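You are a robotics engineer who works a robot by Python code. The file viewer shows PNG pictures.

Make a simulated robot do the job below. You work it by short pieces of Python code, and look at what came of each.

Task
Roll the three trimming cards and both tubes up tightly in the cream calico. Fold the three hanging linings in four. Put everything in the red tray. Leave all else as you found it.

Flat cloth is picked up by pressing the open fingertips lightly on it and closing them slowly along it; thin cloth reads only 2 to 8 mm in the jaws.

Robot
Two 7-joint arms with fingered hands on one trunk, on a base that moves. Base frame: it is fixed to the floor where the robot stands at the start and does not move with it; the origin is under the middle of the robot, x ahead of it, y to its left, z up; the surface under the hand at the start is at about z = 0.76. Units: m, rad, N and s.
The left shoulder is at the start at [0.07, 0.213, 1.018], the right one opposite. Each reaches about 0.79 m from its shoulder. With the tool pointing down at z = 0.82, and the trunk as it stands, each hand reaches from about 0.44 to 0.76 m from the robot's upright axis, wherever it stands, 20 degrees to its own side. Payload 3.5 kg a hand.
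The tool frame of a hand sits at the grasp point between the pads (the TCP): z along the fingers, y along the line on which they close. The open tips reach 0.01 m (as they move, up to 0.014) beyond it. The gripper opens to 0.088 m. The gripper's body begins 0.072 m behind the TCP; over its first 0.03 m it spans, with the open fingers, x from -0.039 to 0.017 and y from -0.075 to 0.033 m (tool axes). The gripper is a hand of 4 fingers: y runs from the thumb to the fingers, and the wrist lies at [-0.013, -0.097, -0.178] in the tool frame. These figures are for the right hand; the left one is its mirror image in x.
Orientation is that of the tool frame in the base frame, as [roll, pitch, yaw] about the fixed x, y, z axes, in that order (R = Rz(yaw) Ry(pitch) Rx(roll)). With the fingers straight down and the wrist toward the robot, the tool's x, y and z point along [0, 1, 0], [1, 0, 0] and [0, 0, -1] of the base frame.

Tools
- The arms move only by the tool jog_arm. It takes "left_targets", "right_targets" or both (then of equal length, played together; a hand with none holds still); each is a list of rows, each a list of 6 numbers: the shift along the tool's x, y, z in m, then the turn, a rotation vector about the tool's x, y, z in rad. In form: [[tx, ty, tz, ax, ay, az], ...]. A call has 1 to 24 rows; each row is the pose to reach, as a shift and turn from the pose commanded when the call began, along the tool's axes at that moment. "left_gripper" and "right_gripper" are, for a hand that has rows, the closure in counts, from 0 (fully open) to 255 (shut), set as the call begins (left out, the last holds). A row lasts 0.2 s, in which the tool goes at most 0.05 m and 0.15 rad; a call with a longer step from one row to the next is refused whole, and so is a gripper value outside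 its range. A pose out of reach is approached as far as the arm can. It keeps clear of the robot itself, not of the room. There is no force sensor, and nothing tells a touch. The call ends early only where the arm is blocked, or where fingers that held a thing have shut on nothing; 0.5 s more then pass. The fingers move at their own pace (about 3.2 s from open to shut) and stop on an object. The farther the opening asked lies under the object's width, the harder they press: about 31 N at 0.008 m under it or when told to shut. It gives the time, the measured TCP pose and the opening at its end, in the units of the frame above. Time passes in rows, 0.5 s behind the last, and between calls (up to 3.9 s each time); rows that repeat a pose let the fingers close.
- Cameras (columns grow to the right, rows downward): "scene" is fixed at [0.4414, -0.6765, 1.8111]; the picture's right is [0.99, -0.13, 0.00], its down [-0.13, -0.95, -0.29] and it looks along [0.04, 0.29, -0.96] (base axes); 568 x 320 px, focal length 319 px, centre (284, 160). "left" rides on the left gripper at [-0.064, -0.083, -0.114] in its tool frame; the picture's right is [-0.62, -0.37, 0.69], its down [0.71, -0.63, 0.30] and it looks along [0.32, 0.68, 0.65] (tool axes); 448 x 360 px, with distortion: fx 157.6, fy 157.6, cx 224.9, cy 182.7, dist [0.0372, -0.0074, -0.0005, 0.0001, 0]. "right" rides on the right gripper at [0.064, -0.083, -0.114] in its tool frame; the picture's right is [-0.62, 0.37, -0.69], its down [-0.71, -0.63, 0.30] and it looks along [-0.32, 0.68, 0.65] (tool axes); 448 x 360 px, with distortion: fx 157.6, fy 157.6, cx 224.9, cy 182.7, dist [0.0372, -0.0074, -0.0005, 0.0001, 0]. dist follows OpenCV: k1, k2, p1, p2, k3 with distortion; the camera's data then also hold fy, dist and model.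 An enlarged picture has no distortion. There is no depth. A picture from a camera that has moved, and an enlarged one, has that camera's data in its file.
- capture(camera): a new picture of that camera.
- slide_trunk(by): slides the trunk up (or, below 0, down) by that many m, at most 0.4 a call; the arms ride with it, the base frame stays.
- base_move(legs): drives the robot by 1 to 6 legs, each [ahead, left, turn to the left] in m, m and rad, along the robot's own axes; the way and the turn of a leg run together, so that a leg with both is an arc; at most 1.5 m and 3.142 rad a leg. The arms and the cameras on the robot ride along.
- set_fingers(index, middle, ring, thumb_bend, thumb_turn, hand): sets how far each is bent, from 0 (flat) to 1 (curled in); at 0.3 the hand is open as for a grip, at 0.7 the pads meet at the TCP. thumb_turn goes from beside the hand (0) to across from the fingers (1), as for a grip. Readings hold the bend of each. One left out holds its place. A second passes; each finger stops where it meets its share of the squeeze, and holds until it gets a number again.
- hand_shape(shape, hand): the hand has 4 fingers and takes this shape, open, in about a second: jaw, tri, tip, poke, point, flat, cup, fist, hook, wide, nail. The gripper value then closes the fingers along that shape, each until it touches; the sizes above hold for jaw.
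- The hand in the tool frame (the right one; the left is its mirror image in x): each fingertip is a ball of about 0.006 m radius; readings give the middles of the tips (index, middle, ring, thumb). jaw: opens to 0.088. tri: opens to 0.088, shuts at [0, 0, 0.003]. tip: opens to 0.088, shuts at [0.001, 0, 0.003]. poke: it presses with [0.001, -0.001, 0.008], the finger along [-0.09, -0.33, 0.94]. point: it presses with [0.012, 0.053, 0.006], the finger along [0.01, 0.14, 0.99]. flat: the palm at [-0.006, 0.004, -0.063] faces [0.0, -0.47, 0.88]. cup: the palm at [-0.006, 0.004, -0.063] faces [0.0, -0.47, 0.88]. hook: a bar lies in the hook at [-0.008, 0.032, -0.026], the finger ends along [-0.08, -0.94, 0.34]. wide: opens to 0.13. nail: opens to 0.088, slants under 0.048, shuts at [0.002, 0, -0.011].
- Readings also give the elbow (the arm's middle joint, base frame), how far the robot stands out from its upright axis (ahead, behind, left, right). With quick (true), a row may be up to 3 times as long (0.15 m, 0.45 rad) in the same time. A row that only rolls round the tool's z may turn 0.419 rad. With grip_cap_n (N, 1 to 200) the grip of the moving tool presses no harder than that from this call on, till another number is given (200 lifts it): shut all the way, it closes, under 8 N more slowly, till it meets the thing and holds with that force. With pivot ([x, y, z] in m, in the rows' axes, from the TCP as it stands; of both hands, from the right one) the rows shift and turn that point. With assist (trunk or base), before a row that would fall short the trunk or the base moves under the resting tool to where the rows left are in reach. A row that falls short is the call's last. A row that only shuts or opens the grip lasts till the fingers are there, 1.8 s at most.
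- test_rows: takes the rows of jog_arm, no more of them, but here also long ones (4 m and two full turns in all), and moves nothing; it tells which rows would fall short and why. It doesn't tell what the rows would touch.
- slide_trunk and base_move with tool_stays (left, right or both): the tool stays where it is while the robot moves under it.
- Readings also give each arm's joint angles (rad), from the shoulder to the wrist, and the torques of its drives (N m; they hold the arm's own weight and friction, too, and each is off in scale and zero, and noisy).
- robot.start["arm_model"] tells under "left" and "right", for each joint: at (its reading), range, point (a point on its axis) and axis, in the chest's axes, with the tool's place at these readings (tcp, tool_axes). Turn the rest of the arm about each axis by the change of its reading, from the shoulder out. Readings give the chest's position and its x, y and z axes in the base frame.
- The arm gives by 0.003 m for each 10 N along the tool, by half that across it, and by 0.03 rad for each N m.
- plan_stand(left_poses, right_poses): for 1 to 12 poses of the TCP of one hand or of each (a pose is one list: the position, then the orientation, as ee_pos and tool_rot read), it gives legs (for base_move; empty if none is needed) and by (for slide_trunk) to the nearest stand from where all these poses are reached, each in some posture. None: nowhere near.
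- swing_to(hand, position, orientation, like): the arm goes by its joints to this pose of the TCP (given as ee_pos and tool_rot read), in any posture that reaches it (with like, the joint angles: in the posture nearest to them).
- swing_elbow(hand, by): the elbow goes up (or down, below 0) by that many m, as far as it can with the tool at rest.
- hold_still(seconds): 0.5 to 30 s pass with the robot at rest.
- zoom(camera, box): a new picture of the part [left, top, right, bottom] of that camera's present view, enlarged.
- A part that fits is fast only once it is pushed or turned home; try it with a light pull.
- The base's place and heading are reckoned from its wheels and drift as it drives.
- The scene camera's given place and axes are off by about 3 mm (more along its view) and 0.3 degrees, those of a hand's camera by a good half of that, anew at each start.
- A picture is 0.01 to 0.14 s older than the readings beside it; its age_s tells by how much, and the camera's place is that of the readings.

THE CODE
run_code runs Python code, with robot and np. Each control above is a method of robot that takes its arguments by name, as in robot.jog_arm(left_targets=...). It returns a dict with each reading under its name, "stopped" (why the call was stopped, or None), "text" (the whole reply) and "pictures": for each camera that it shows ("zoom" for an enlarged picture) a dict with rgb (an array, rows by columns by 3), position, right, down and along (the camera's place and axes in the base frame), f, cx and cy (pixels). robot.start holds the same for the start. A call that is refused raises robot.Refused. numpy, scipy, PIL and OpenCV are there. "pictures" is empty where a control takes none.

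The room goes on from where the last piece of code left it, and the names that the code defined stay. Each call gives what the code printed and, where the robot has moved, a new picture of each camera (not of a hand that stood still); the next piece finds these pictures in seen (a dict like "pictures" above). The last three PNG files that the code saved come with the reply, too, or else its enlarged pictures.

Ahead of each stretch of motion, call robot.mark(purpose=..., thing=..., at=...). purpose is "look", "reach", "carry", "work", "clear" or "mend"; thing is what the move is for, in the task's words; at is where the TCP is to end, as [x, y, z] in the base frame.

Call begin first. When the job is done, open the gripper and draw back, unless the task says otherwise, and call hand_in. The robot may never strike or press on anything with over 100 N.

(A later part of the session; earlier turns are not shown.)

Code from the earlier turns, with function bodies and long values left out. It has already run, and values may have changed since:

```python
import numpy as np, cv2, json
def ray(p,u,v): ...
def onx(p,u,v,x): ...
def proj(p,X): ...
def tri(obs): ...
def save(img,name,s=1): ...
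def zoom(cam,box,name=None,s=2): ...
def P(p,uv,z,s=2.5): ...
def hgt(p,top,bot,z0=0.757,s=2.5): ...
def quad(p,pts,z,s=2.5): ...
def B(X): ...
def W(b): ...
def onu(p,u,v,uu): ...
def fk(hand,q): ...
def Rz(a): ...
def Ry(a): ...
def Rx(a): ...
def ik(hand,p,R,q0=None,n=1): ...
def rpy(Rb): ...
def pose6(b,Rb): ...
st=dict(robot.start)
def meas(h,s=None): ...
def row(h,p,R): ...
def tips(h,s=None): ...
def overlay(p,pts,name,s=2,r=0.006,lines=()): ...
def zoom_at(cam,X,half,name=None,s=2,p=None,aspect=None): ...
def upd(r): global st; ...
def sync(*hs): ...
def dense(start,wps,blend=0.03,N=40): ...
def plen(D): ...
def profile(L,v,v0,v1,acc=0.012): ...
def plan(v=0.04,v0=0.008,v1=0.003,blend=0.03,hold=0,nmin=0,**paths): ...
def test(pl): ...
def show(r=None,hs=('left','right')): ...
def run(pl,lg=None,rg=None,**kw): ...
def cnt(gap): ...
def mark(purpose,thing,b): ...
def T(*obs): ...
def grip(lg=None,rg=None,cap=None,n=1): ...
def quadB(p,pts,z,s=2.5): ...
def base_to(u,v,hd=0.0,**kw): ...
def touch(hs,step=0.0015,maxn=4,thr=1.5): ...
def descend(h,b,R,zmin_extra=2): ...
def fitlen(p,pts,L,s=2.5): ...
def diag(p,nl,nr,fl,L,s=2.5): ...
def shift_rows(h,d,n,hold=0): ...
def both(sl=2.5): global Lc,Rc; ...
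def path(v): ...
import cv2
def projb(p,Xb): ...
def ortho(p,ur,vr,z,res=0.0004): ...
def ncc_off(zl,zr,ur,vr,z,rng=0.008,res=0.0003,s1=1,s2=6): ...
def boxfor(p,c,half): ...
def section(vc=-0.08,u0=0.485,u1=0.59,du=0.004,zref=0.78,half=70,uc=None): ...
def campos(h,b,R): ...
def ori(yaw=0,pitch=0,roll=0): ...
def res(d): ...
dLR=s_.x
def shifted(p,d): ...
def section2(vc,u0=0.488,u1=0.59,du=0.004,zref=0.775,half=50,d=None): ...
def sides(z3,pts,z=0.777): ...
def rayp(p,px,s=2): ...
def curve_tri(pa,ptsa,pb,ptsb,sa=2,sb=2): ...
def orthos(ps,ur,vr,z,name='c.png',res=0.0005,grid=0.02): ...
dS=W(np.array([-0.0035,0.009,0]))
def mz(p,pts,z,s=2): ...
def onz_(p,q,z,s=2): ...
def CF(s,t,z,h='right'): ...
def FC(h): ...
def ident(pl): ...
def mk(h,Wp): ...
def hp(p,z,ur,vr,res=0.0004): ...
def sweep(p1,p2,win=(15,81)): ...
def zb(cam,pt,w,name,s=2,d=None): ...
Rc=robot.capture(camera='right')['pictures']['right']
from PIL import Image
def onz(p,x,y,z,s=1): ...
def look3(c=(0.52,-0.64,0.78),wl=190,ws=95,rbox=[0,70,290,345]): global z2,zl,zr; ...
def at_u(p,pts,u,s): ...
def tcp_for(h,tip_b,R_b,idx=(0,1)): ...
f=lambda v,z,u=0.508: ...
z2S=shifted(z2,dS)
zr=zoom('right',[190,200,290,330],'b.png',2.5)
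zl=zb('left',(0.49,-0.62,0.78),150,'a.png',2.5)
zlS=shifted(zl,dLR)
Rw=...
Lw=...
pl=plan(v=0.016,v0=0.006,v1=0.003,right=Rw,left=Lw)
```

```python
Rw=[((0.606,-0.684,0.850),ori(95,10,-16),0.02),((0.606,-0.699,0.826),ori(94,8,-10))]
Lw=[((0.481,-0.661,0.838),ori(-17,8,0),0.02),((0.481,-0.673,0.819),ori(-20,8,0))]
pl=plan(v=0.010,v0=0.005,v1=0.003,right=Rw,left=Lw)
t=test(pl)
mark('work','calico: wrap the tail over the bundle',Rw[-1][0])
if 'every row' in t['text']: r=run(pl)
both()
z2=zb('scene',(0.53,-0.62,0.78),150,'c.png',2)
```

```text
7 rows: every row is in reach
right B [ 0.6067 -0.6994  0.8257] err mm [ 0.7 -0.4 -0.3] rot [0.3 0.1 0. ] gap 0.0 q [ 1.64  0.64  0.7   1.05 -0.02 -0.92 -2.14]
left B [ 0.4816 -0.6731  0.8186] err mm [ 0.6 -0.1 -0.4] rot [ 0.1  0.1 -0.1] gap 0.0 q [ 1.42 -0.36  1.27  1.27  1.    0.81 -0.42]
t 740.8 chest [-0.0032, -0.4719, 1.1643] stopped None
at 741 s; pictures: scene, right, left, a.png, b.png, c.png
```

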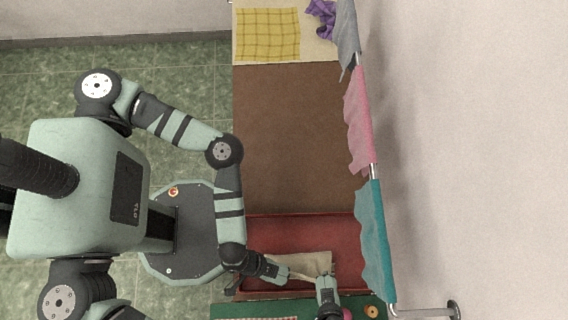

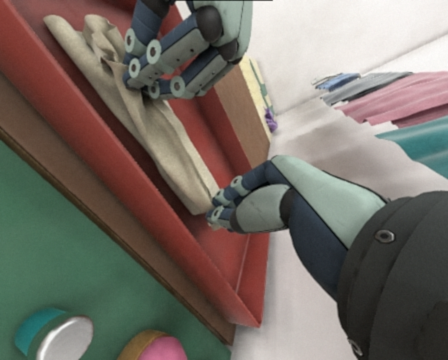

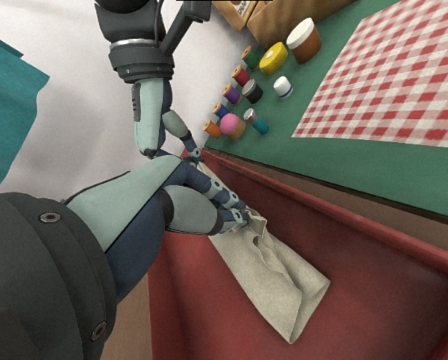

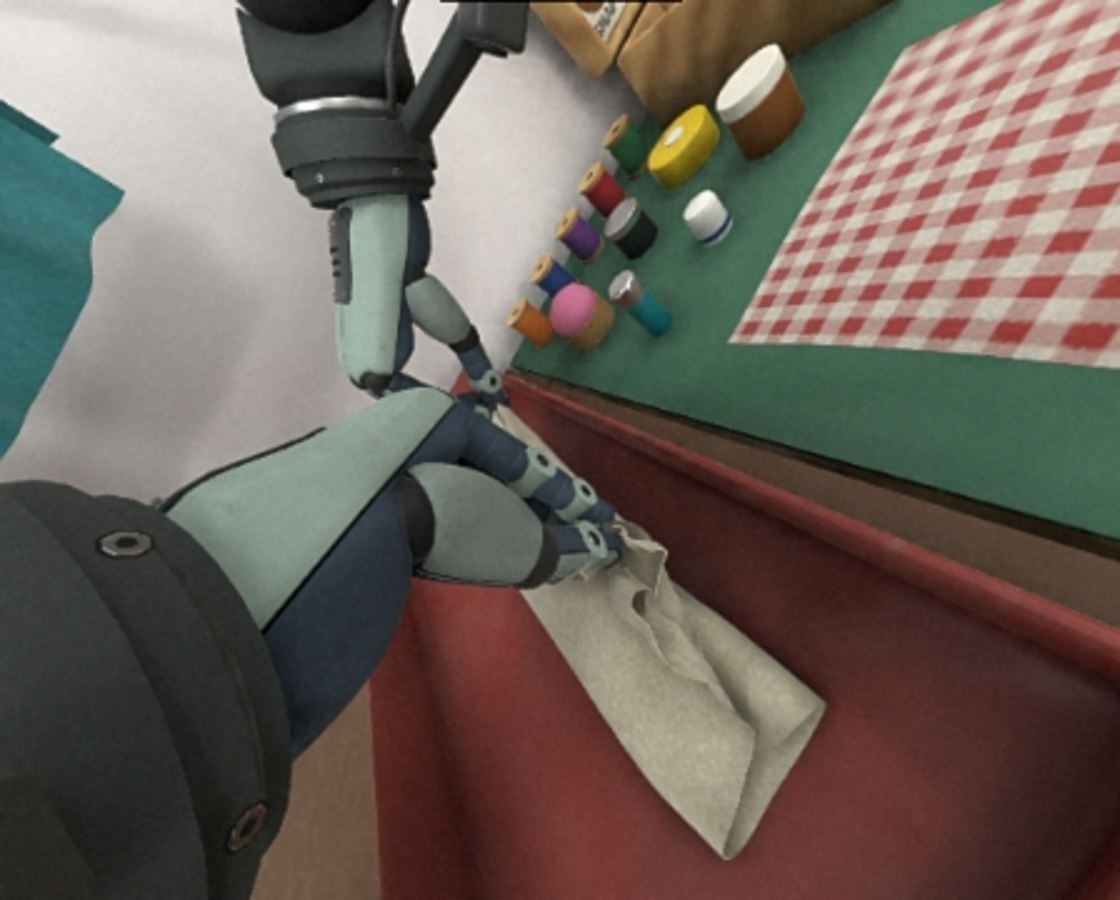

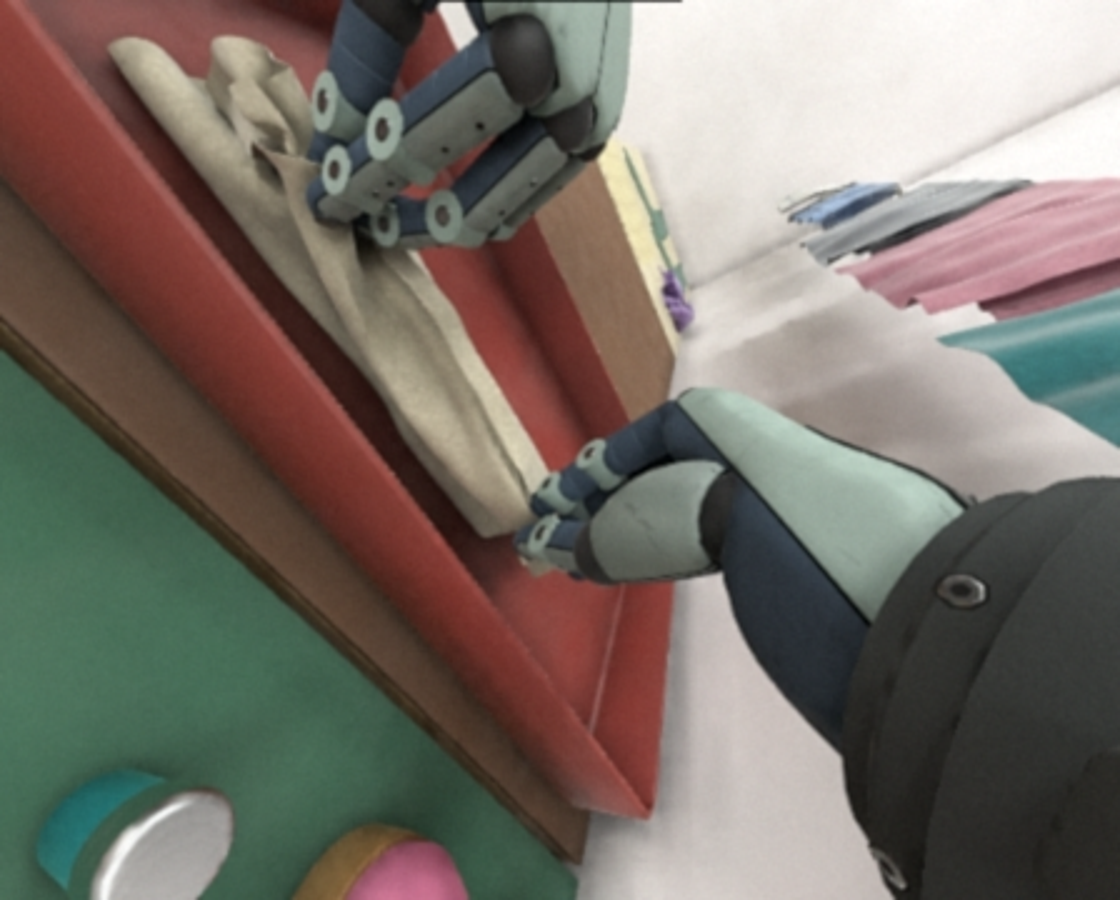

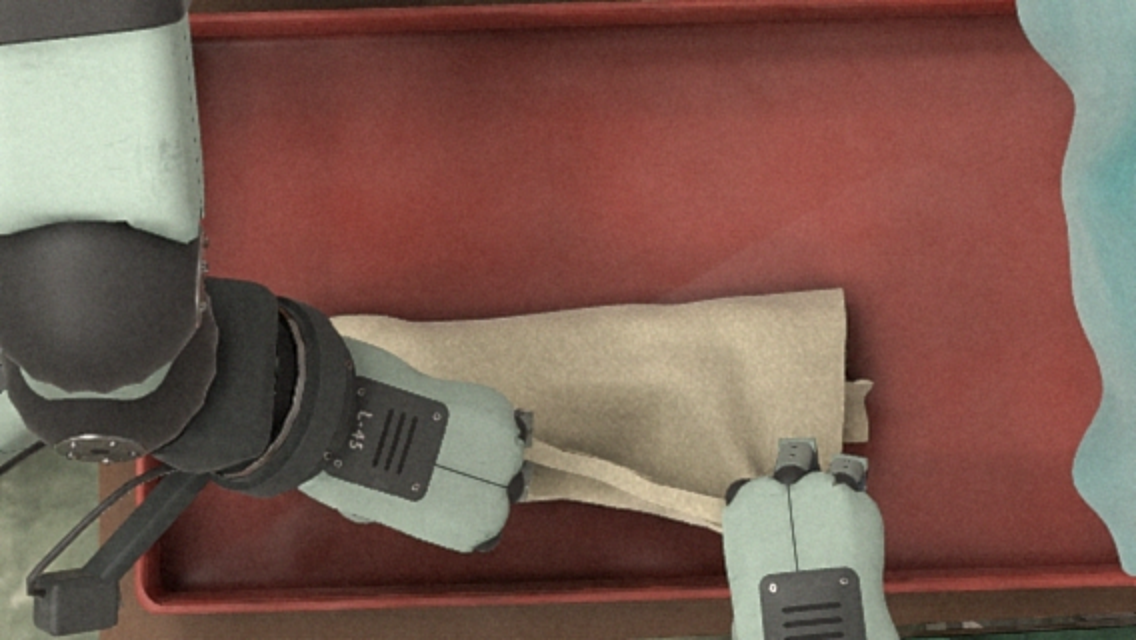

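```python
pl=plan(v=0.02,v0=0.01,v1=0.006,right=[((0.607,-0.706,0.829),ori(94,24,-8))])
t=test(pl)
if 'every row' in t['text']: r=run(pl)
both()
z2=zb('scene',(0.55,-0.65,0.78),110,'c.png',2)
zr=zoom('right',[60,40,280,260],'b.png',2.5)
```

```text
6 rows: every row is in reach
right B [ 0.6075 -0.7055  0.8291] err mm [0.5 0.5 0.1] rot [ 0.3  0.1 -0.3] gap 0.0 q [ 1.35  0.65  1.01  0.7  -0.14 -1.28 -2.07]
t 743.2 chest [-0.0033, -0.472, 1.1643] stopped None
at 743 s; pictures: scene, right, a.png, c.png, b.png
```

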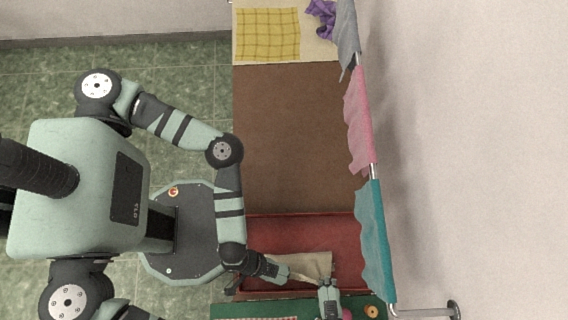

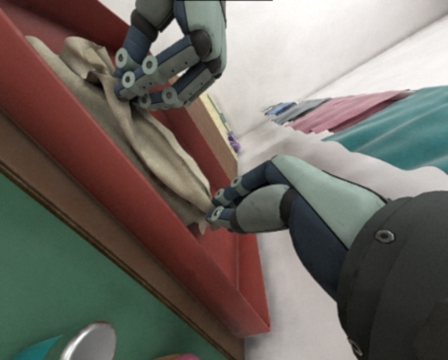

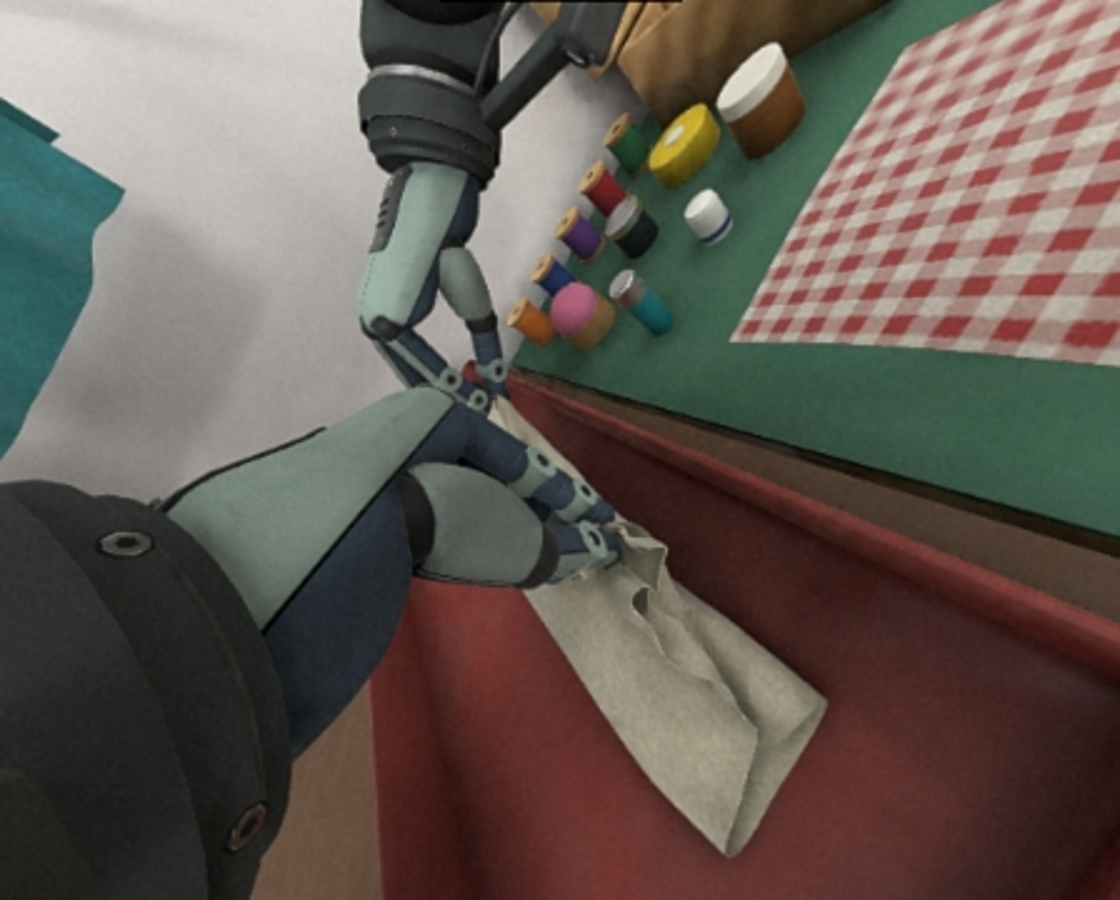

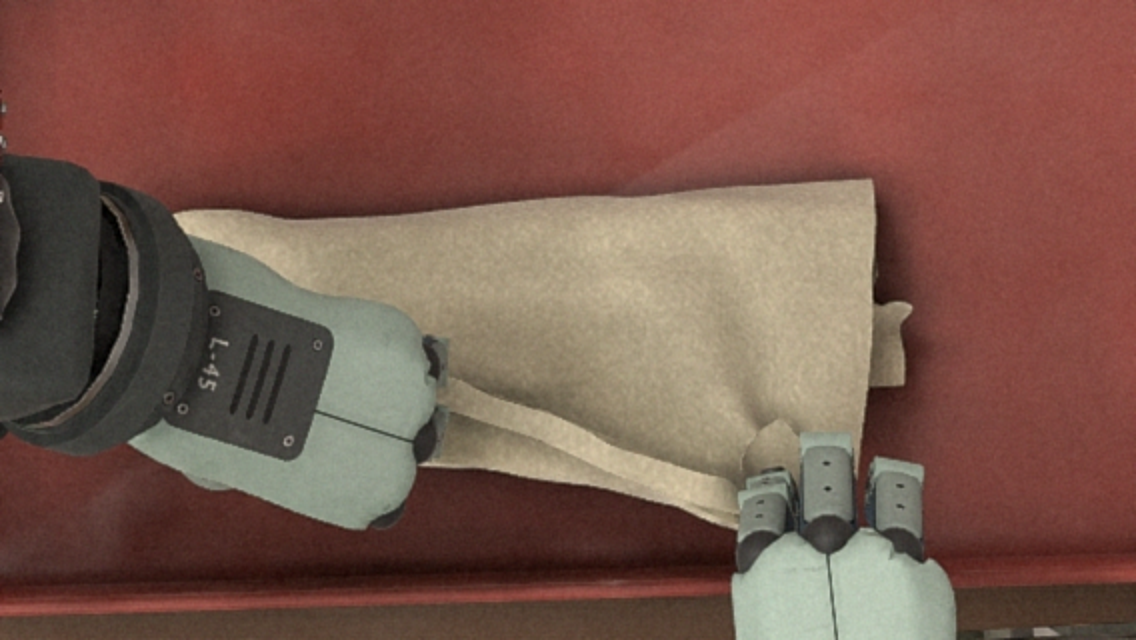

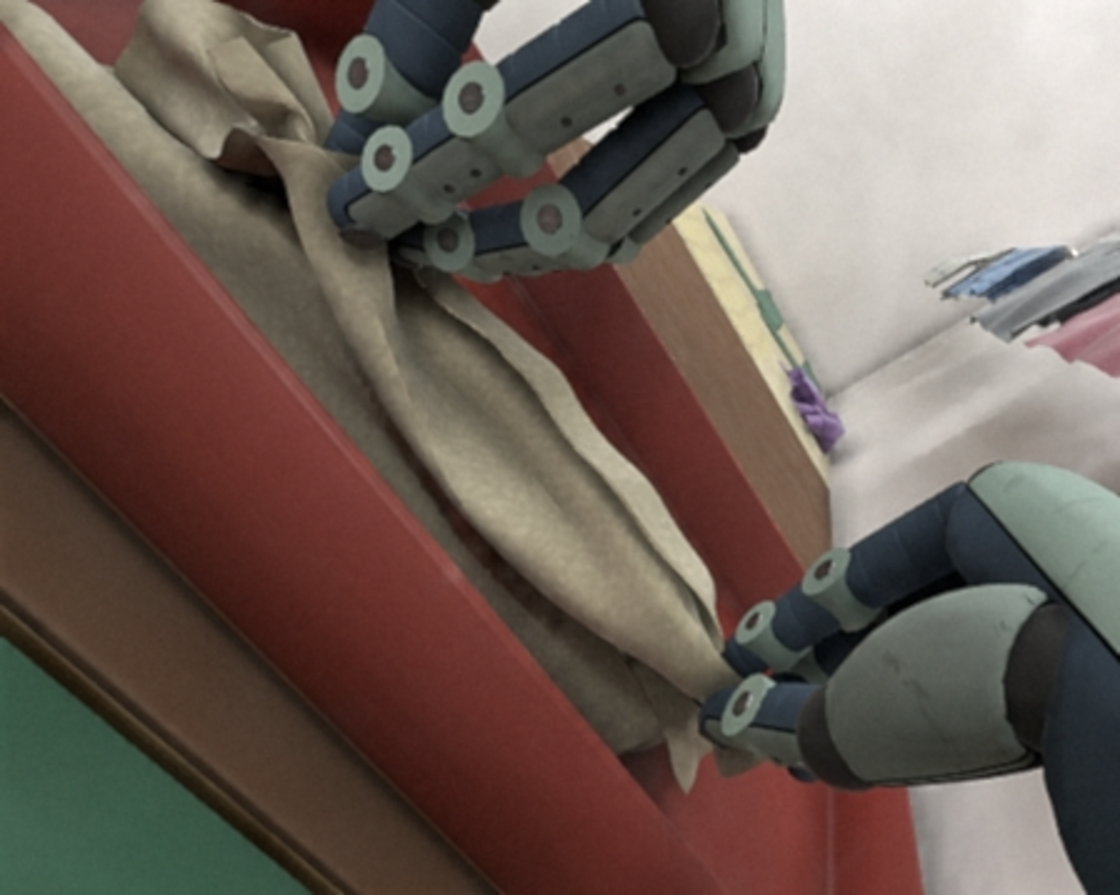

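```python
z2S=shifted(z2,dS)
for q in [(872,181),(760,186),(620,196),(480,206),(330,219),(200,210)]: print(q,np.round(onz(z2S,*q,0.778,2),4))
for q in [(903,386),(908,305),(450,465),(600,487),(730,527)]: print(q,np.round(onz(z2S,*q,0.79,2),4))
zs=zb('scene',(0.58,-0.64,0.78),56,'a.png',2)
g=zs['rgb'].astype(float).mean(2);g=cv2.GaussianBlur(g,(0,0),3);g=np.clip((g-110)*4,0,255)
Image.fromarray(g.astype(np.uint8)).resize((1136,640)).save('b.png')
```

```text
(872, 181) [ 0.642 -0.614  0.778]
(760, 186) [ 0.609 -0.614  0.778]
(620, 196) [ 0.566 -0.615  0.778]
(480, 206) [ 0.524 -0.616  0.778]
(330, 219) [ 0.479 -0.617  0.778]
(200, 210) [ 0.44  -0.613  0.778]
(903, 386) [ 0.645 -0.672  0.79 ]
(908, 305) [ 0.648 -0.65   0.79 ]
(450, 465) [ 0.511 -0.688  0.79 ]
(600, 487) [ 0.554 -0.696  0.79 ]
(730, 527) [ 0.591 -0.708  0.79 ]
at 743 s; pictures: a.png, b.png
```

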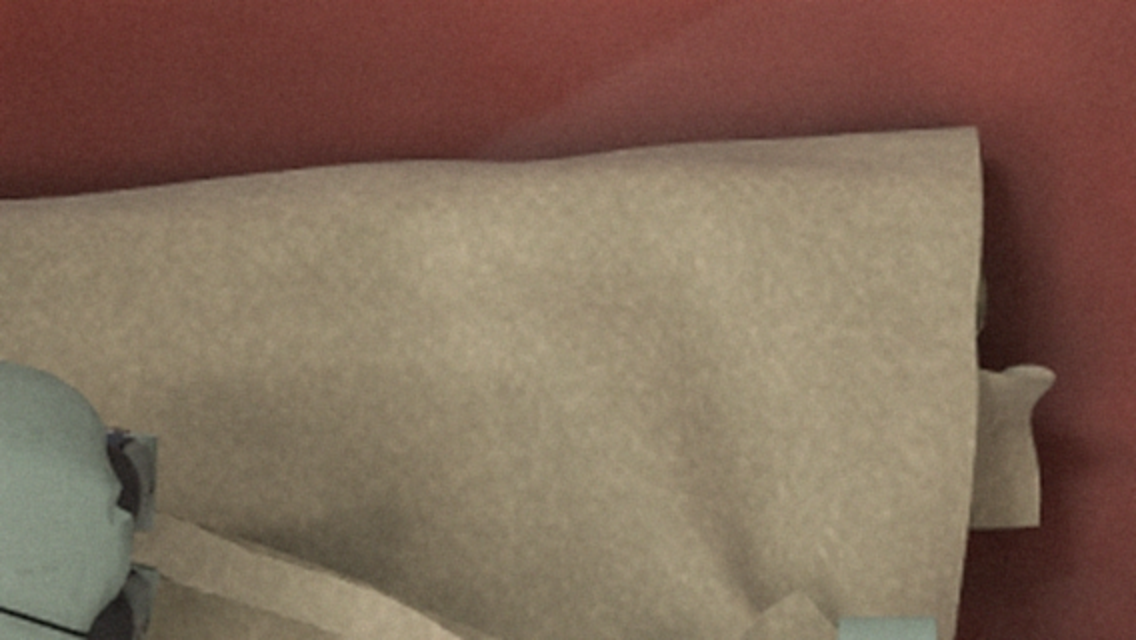

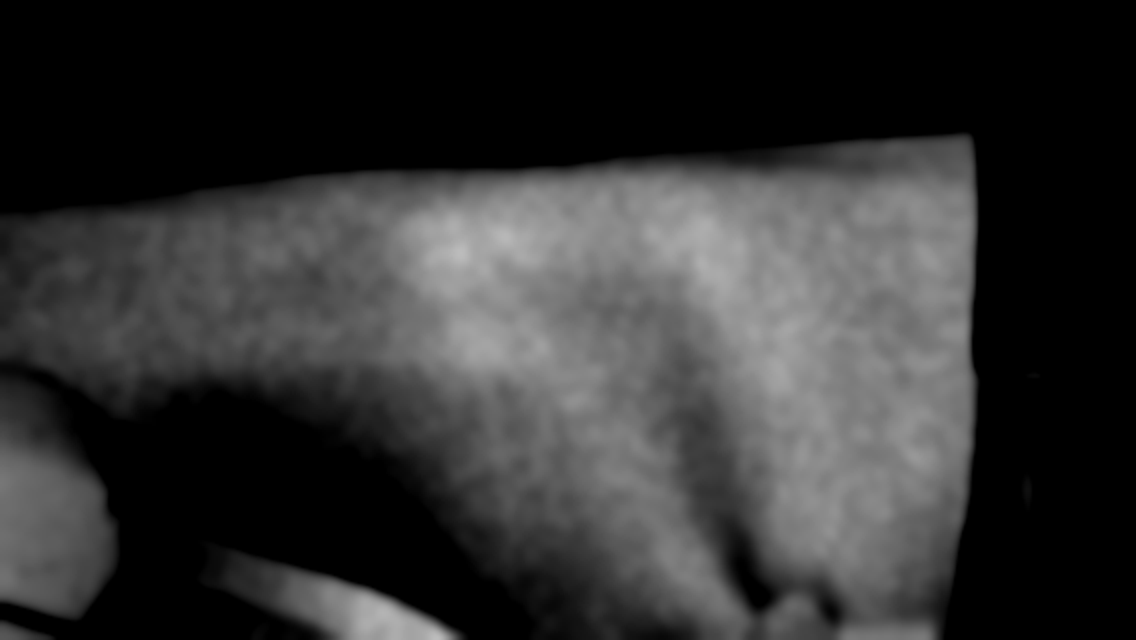

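```python
mark('clear','calico hem',(0.60,-0.70,0.85))
r=grip(lg=cnt(0.030),rg=cnt(0.026),n=1)
both()
z2=zb('scene',(0.55,-0.65,0.78),110,'c.png',2)
zr=zoom('right',[60,40,280,260],'b.png',2.5)
```

```text
left B [ 0.4819 -0.6723  0.8188] err mm [ 0.9  0.7 -0.2] rot [ 0.1  0.1 -0.1] gap 0.0272 q [ 1.42 -0.35  1.27  1.27  1.    0.81 -0.42]
right B [ 0.6075 -0.7057  0.8291] err mm [0.5 0.3 0.1] rot [ 0.3  0.1 -0.3] gap 0.0275 q [ 1.35  0.65  1.01  0.7  -0.14 -1.28 -2.07]
t 744.4 chest [-0.0033, -0.472, 1.1643] stopped None
  tips [[-0.005, 0.0215, 0.0043], [0.009, 0.0208, 0.0029], [0.0233, 0.0212, 0.0006], [-0.0001, -0.0219, 0.0026]] [0.56, 0.56, 0.57, 0.57, 1.0]
  tips [[0.0045, 0.0192, 0.0031], [-0.0088, 0.0184, 0.003], [-0.0225, 0.0187, -0.0002], [0.0, -0.02, 0.0022]] [0.59, 0.58, 0.59, 0.58, 1.0]
at 744 s; pictures: scene, right, left, a.png, c.png, b.png
```

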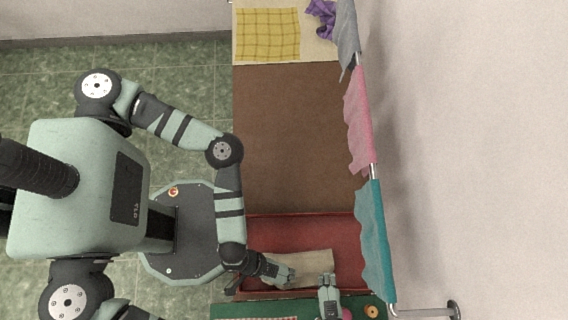

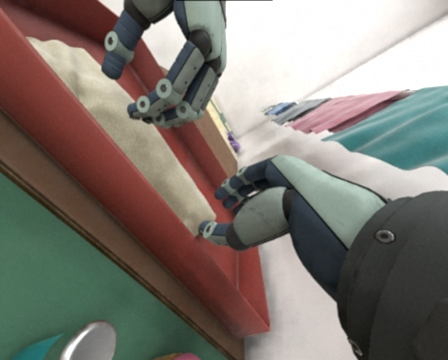

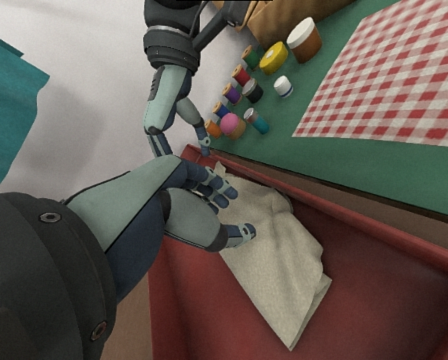

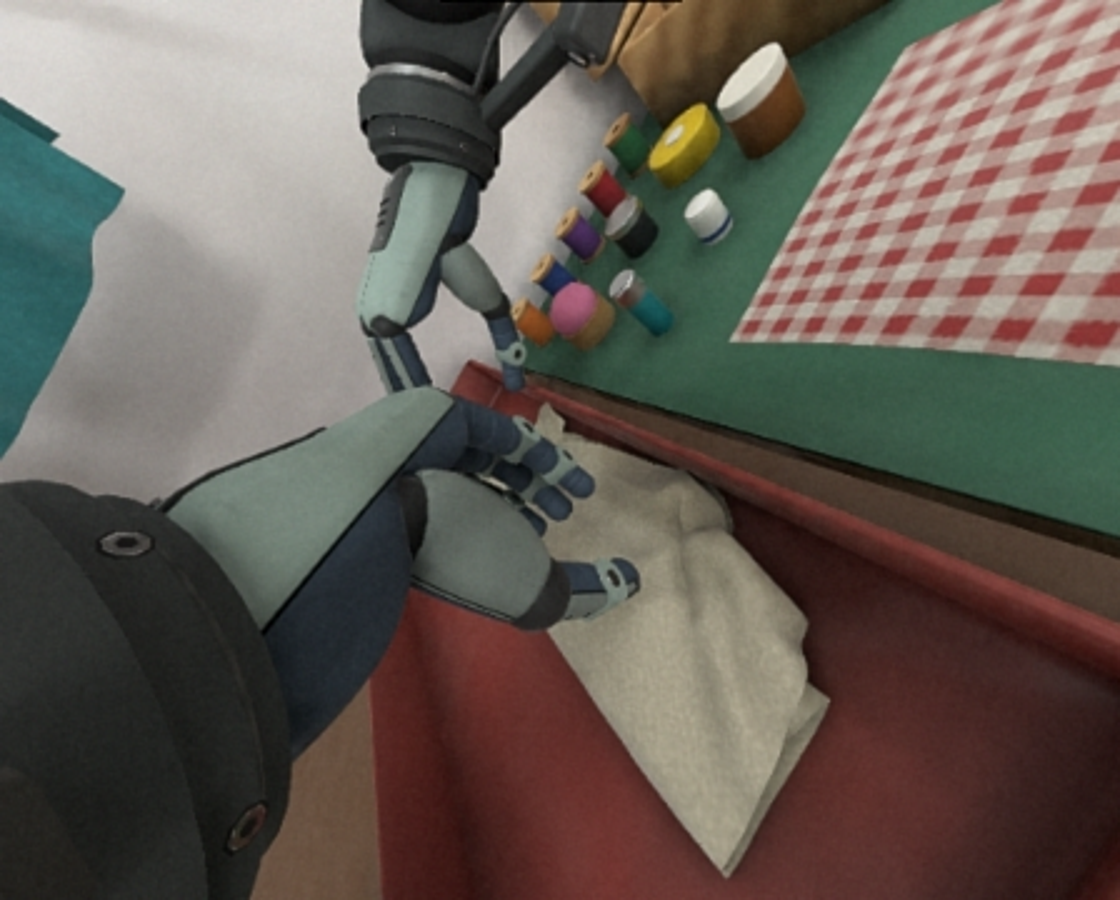

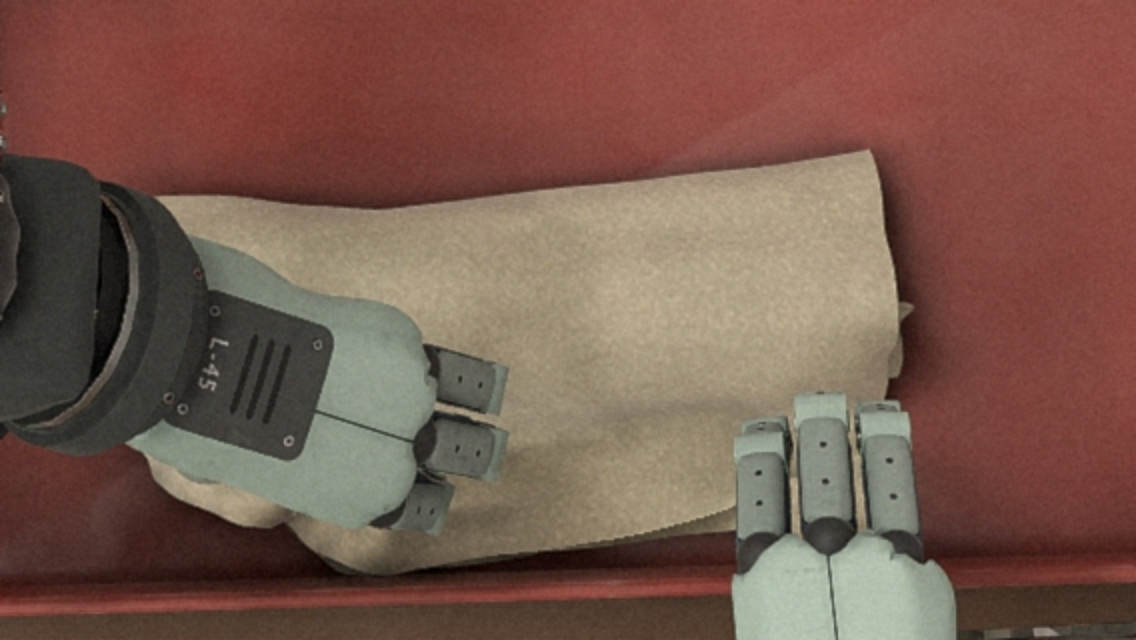

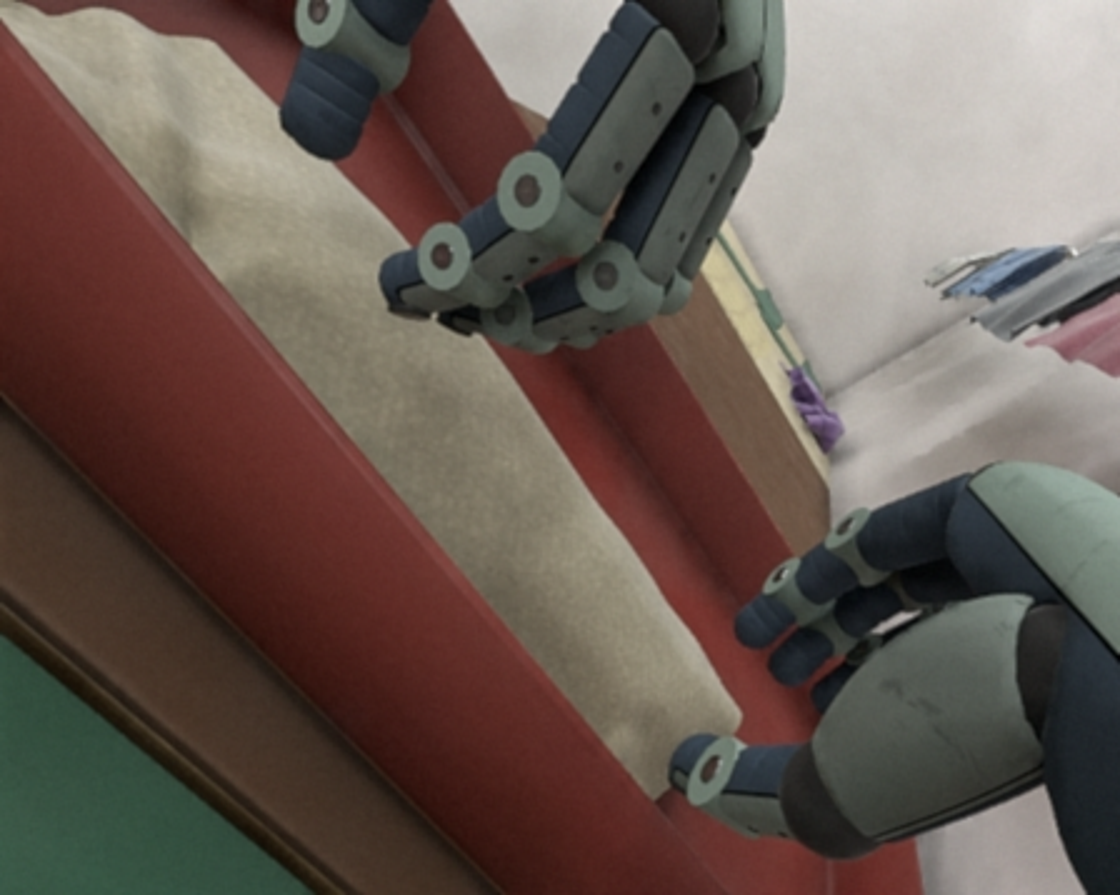

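```python
tg=np.array([0.541,-0.642,0.815])
pl=plan(v=0.03,v0=0.01,v1=0.005,blend=0.02,right=[((0.59,-0.68,0.84),ori(92,14,-4)),(tg,ori(90,3,0))],left=[((0.465,-0.65,0.85),ori(-18,10,0)),((0.43,-0.575,0.865),ori(-15,15,0))])
t=test(pl)
mark('reach','calico roll',tg)
if 'every row' in t['text']: r=run(pl,rg=cnt(0.066))
print(B(tips('right')))
both()
zl=zb('left',(0.52,-0.65,0.78),150,'a.png',2.5)
zr=zoom('right',[40,60,280,300],'b.png',2.5)
z2=zb('scene',(0.53,-0.65,0.78),110,'c.png',2)
```

```text
7 rows: every row is in reach
right B [ 0.5409 -0.6416  0.815 ] err mm [-0.1  0.4  0. ] rot [ 0.1  0.1 -0. ] gap 0.0634 q [ 1.77  0.61  0.62  1.42  0.11 -0.66 -1.99]
left B [ 0.4306 -0.5744  0.8651] err mm [0.6 0.6 0.1] rot [ 0.2 -0.   0. ] gap 0.027 q [ 1.73 -0.36  1.1   1.89  1.48  0.84  0.58]
t 746.9 chest [-0.0036, -0.4715, 1.1646] stopped None
[[ 0.5364 -0.6024  0.8143]
 [ 0.55   -0.6022  0.8142]
 [ 0.564  -0.6026  0.817 ]
 [ 0.541  -0.6816  0.8113]]
at 747 s; pictures: scene, right, left, a.png, b.png, c.png
```

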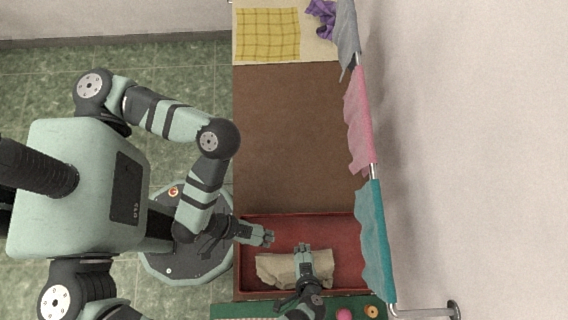

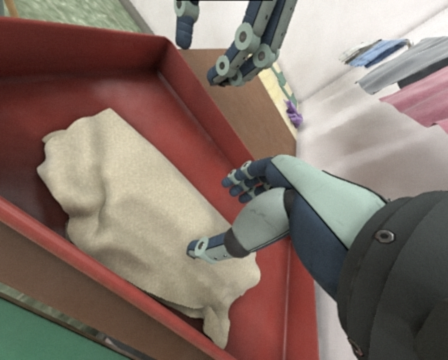

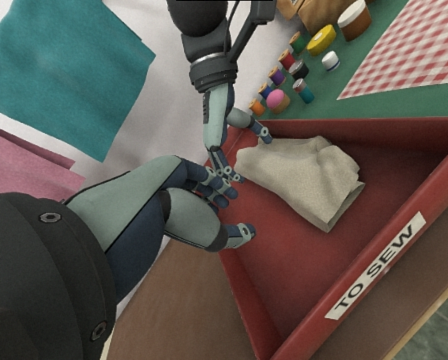

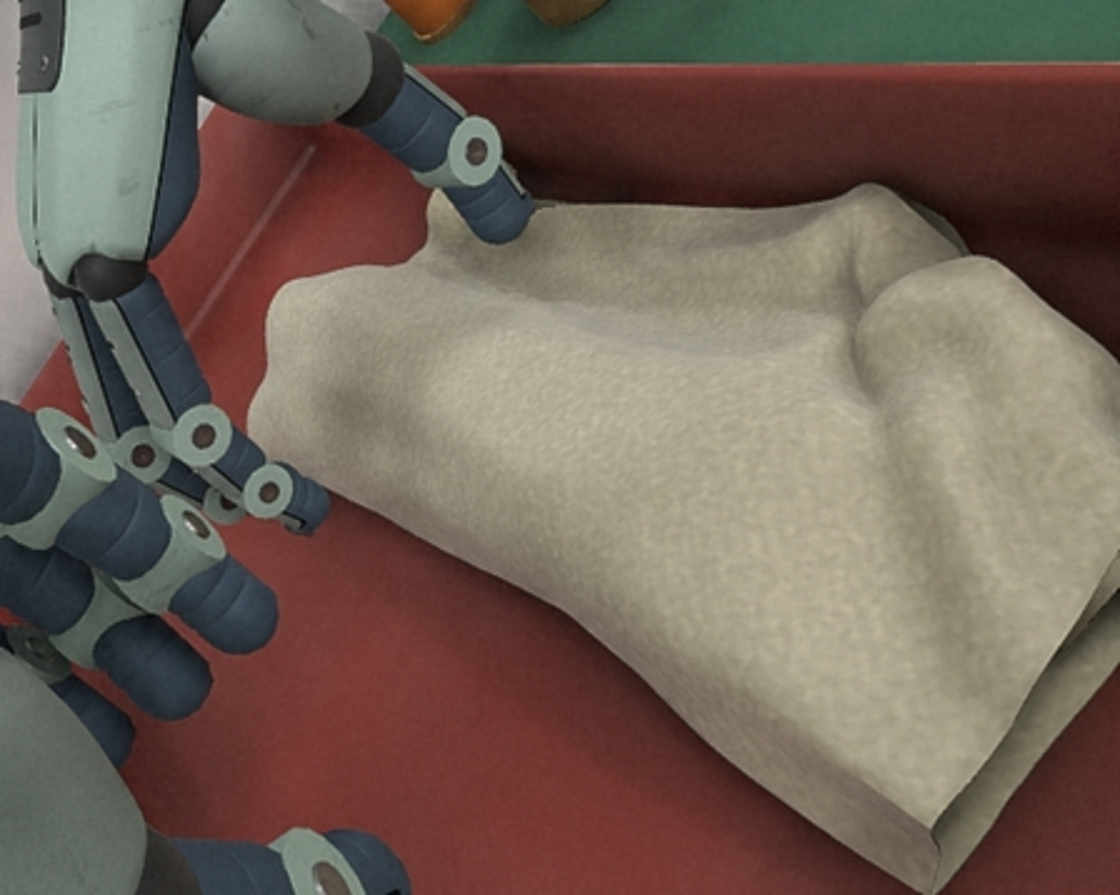

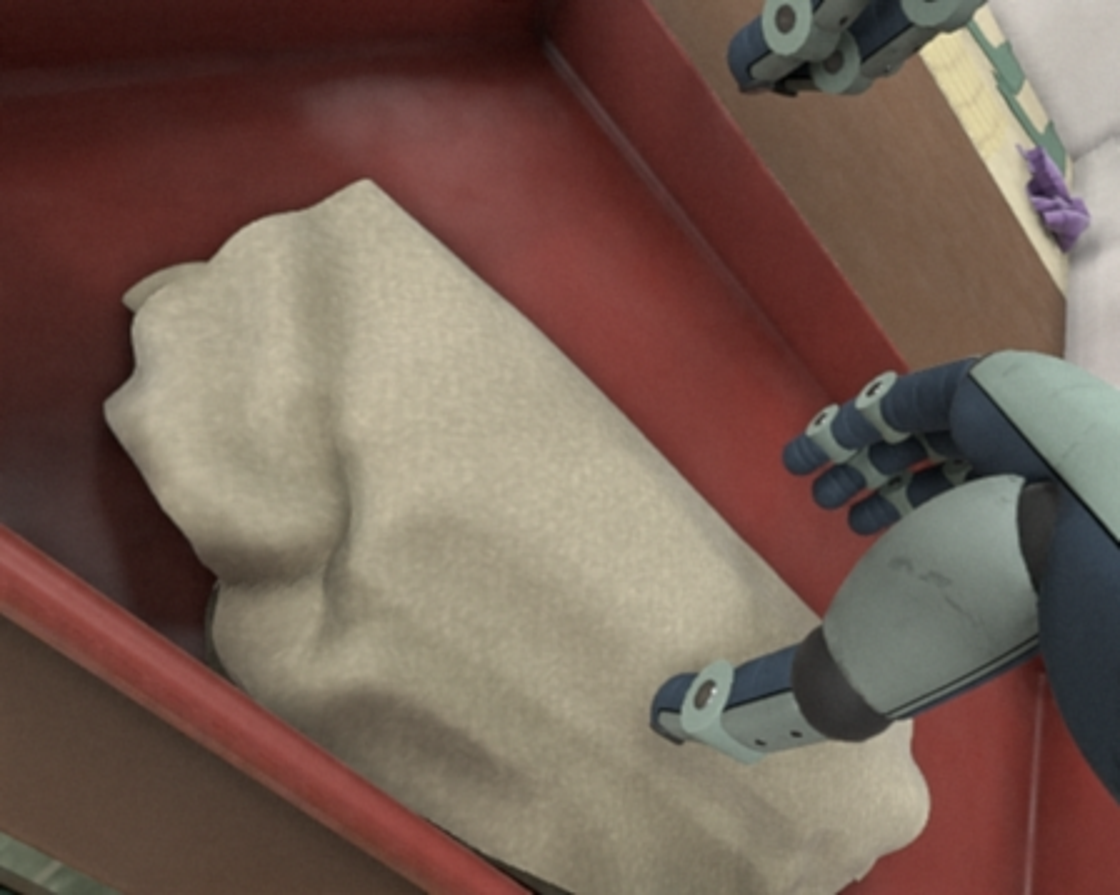

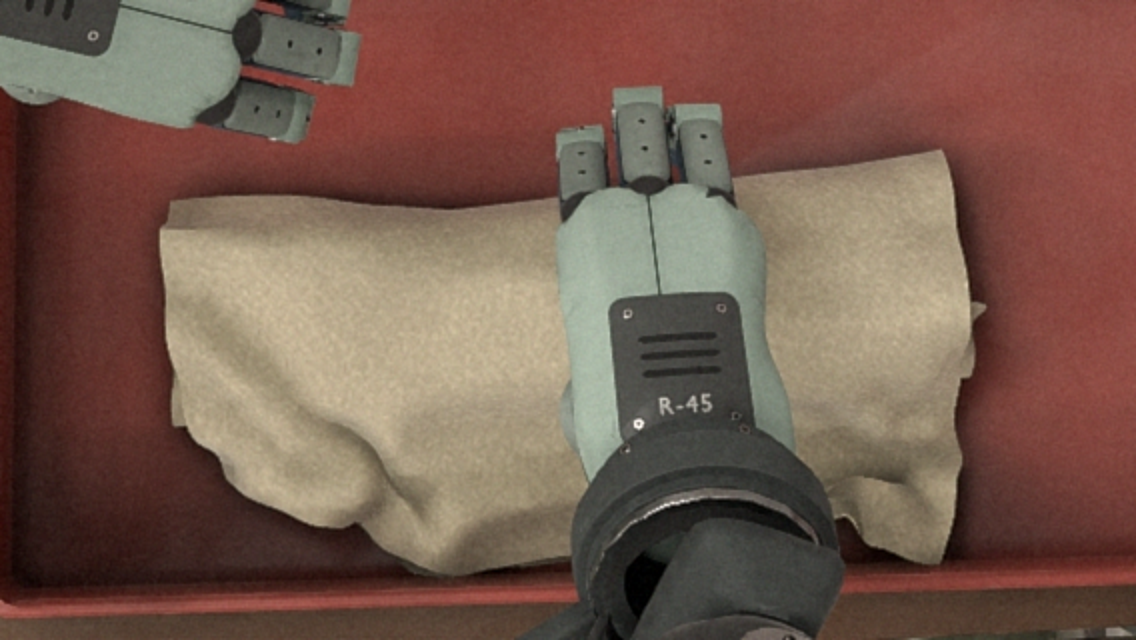

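```python
tg=np.array([0.541,-0.642,0.7755])
mark('reach','calico roll',tg)
pl=plan(v=0.007,v0=0.005,v1=0.002,right=[(tg,ori(90,2,0))])
tq0=np.array(st['right_joint torques'])
r=run(pl);print(B(tips('right')),(np.array(st['right_joint torques'])-tq0).round(1))
both()
zl=zb('left',(0.52,-0.65,0.78),150,'a.png',2.5)
zr=zoom('right',[20,40,280,300],'b.png',2.5)
z2=zb('scene',(0.53,-0.65,0.78),110,'c.png',2)
```

```text
right B [ 0.5416 -0.6416  0.776 ] err mm [0.6 0.4 0.5] rot [ 0.1 -0.1 -0. ] gap 0.0634 q [ 1.66  0.57  0.62  1.33  0.06 -0.65 -2.  ]
t 748.5 chest [-0.0034, -0.4715, 1.1646] stopped None
[[ 0.5371 -0.6023  0.7746]
 [ 0.5507 -0.6022  0.7746]
 [ 0.5647 -0.6025  0.7775]
 [ 0.5417 -0.6816  0.7729]] [-0.3  0.1 -0.2 -0.1 -0.1  0.1 -0. ]
at 748 s; pictures: scene, right, a.png, b.png, c.png
```

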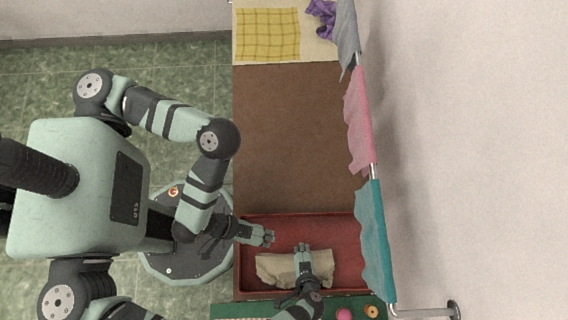

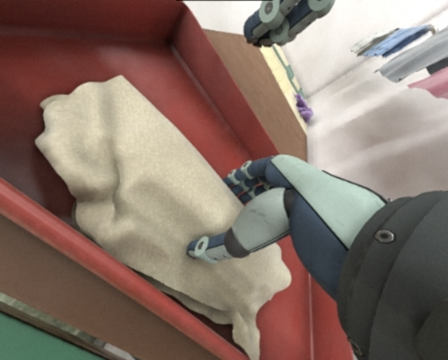

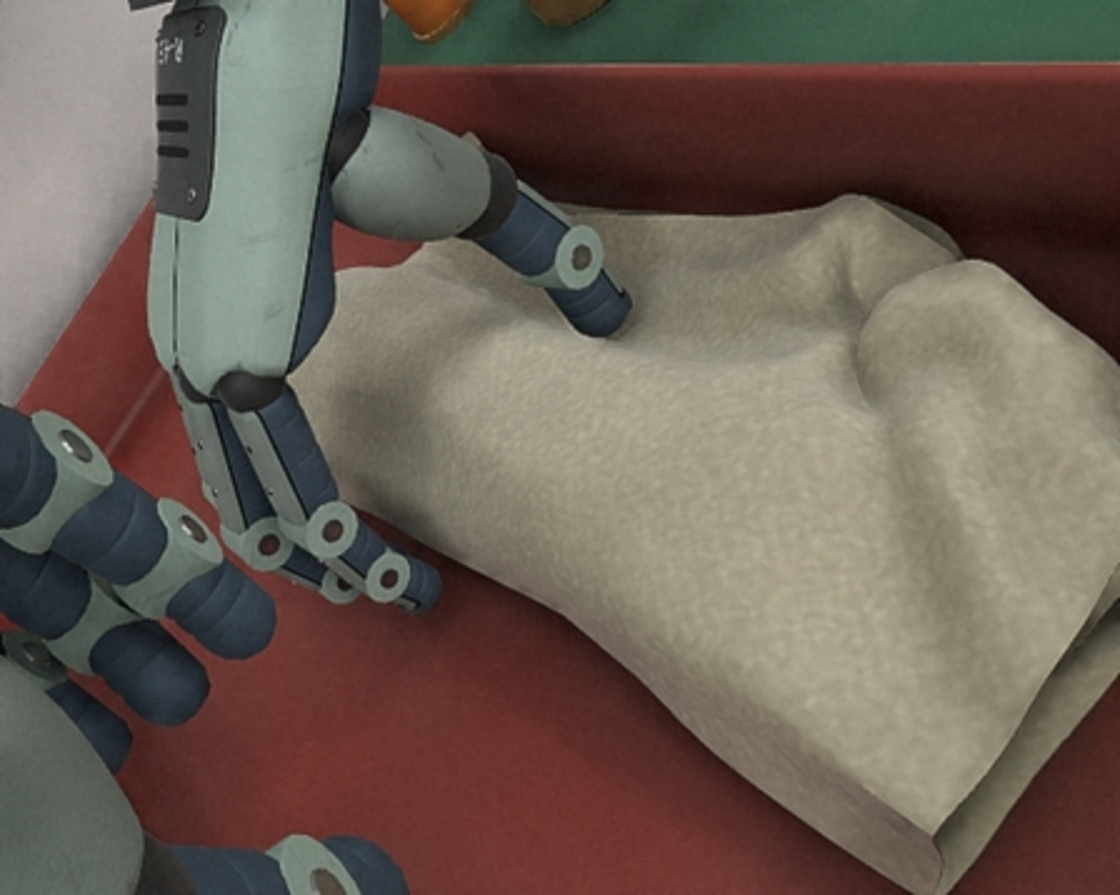

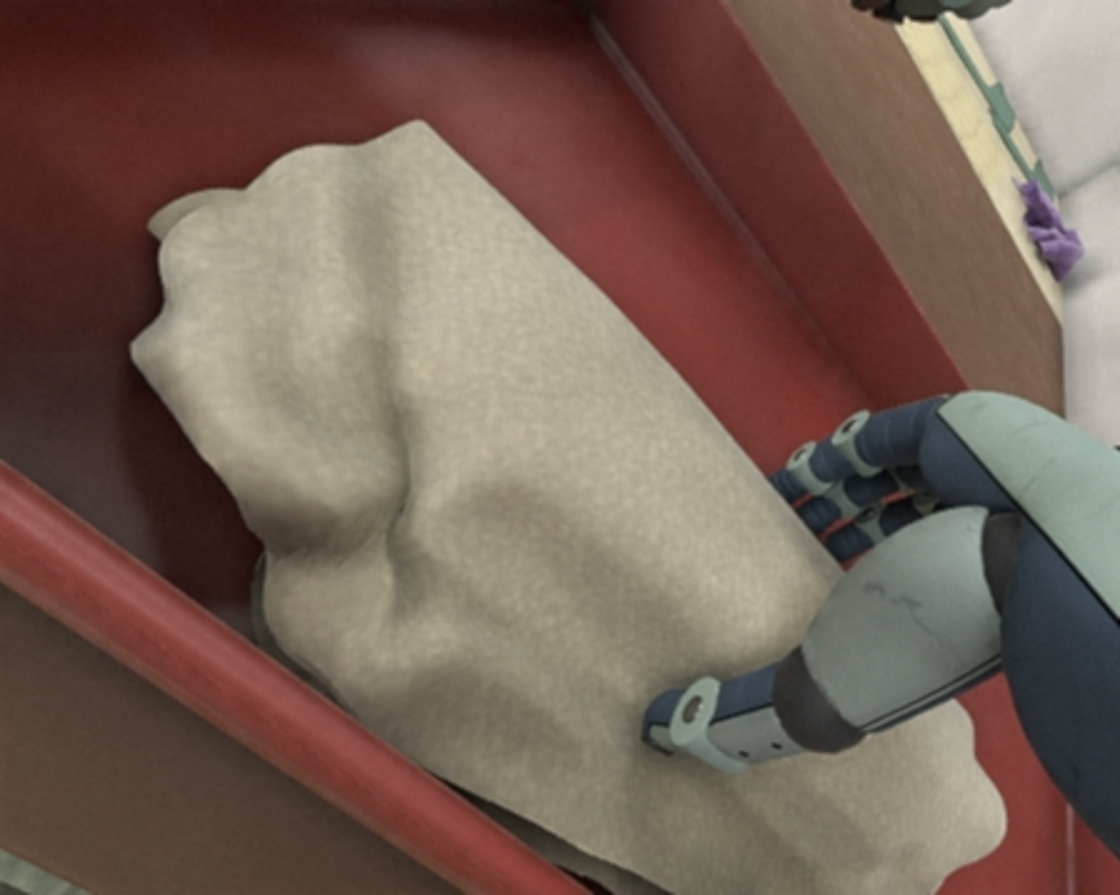

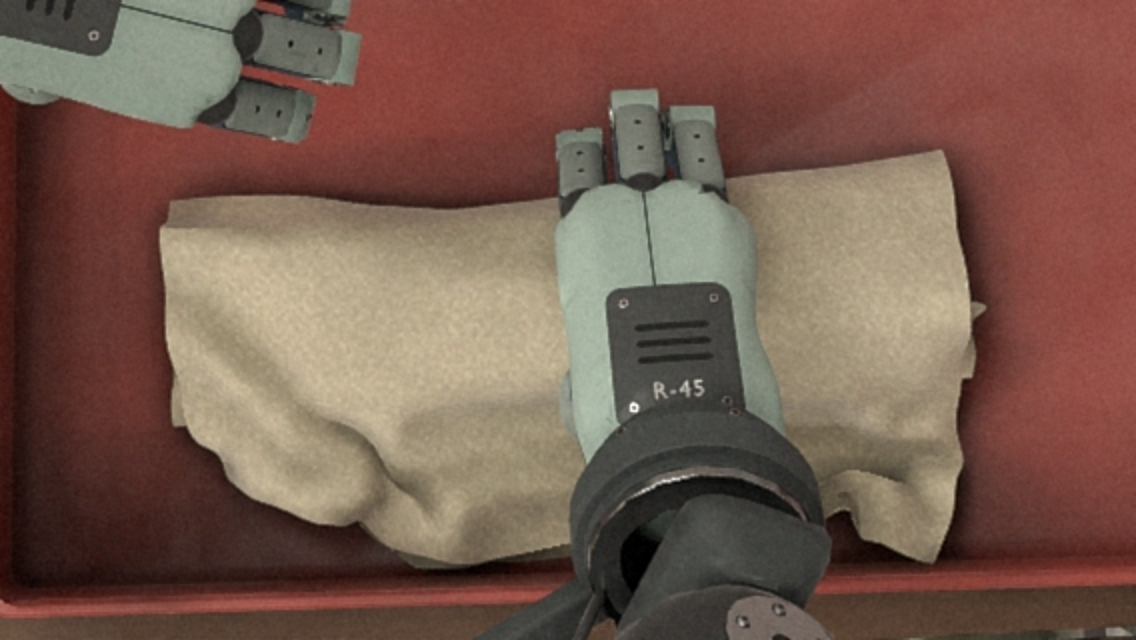

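```python
pl={'right':shift_rows('right',(0,0,-0.0022),1,hold=7)}
r=run(pl,rg=cnt(0.025),grip_cap_n=5)
print(B(tips('right')),st['right_fingertips'])
both()
zl=zb('left',(0.52,-0.65,0.78),150,'a.png',2.5)
zr=zoom('right',[20,40,280,330],'b.png',2.5)
z2=zb('scene',(0.53,-0.65,0.78),110,'c.png',2)
```

```text
right B [ 0.5421 -0.6416  0.7729] err mm [ 1.1  0.4 -0.4] rot [ 0.1 -0.1 -0. ] gap 0.0399 q [ 1.65  0.56  0.62  1.32  0.05 -0.65 -2.  ]
t 750.1 chest [-0.0034, -0.4715, 1.1646] stopped None
[[ 0.5369 -0.6181  0.7711]
 [ 0.5523 -0.6193  0.771 ]
 [ 0.5657 -0.6205  0.7727]
 [ 0.5413 -0.6744  0.7689]] [[0.0052, 0.0235, 0.0027], [-0.0102, 0.0223, 0.0027], [-0.0236, 0.0211, 0.001], [0.0008, -0.0329, 0.0028]]
at 750 s; pictures: scene, right, a.png, b.png, c.png
```

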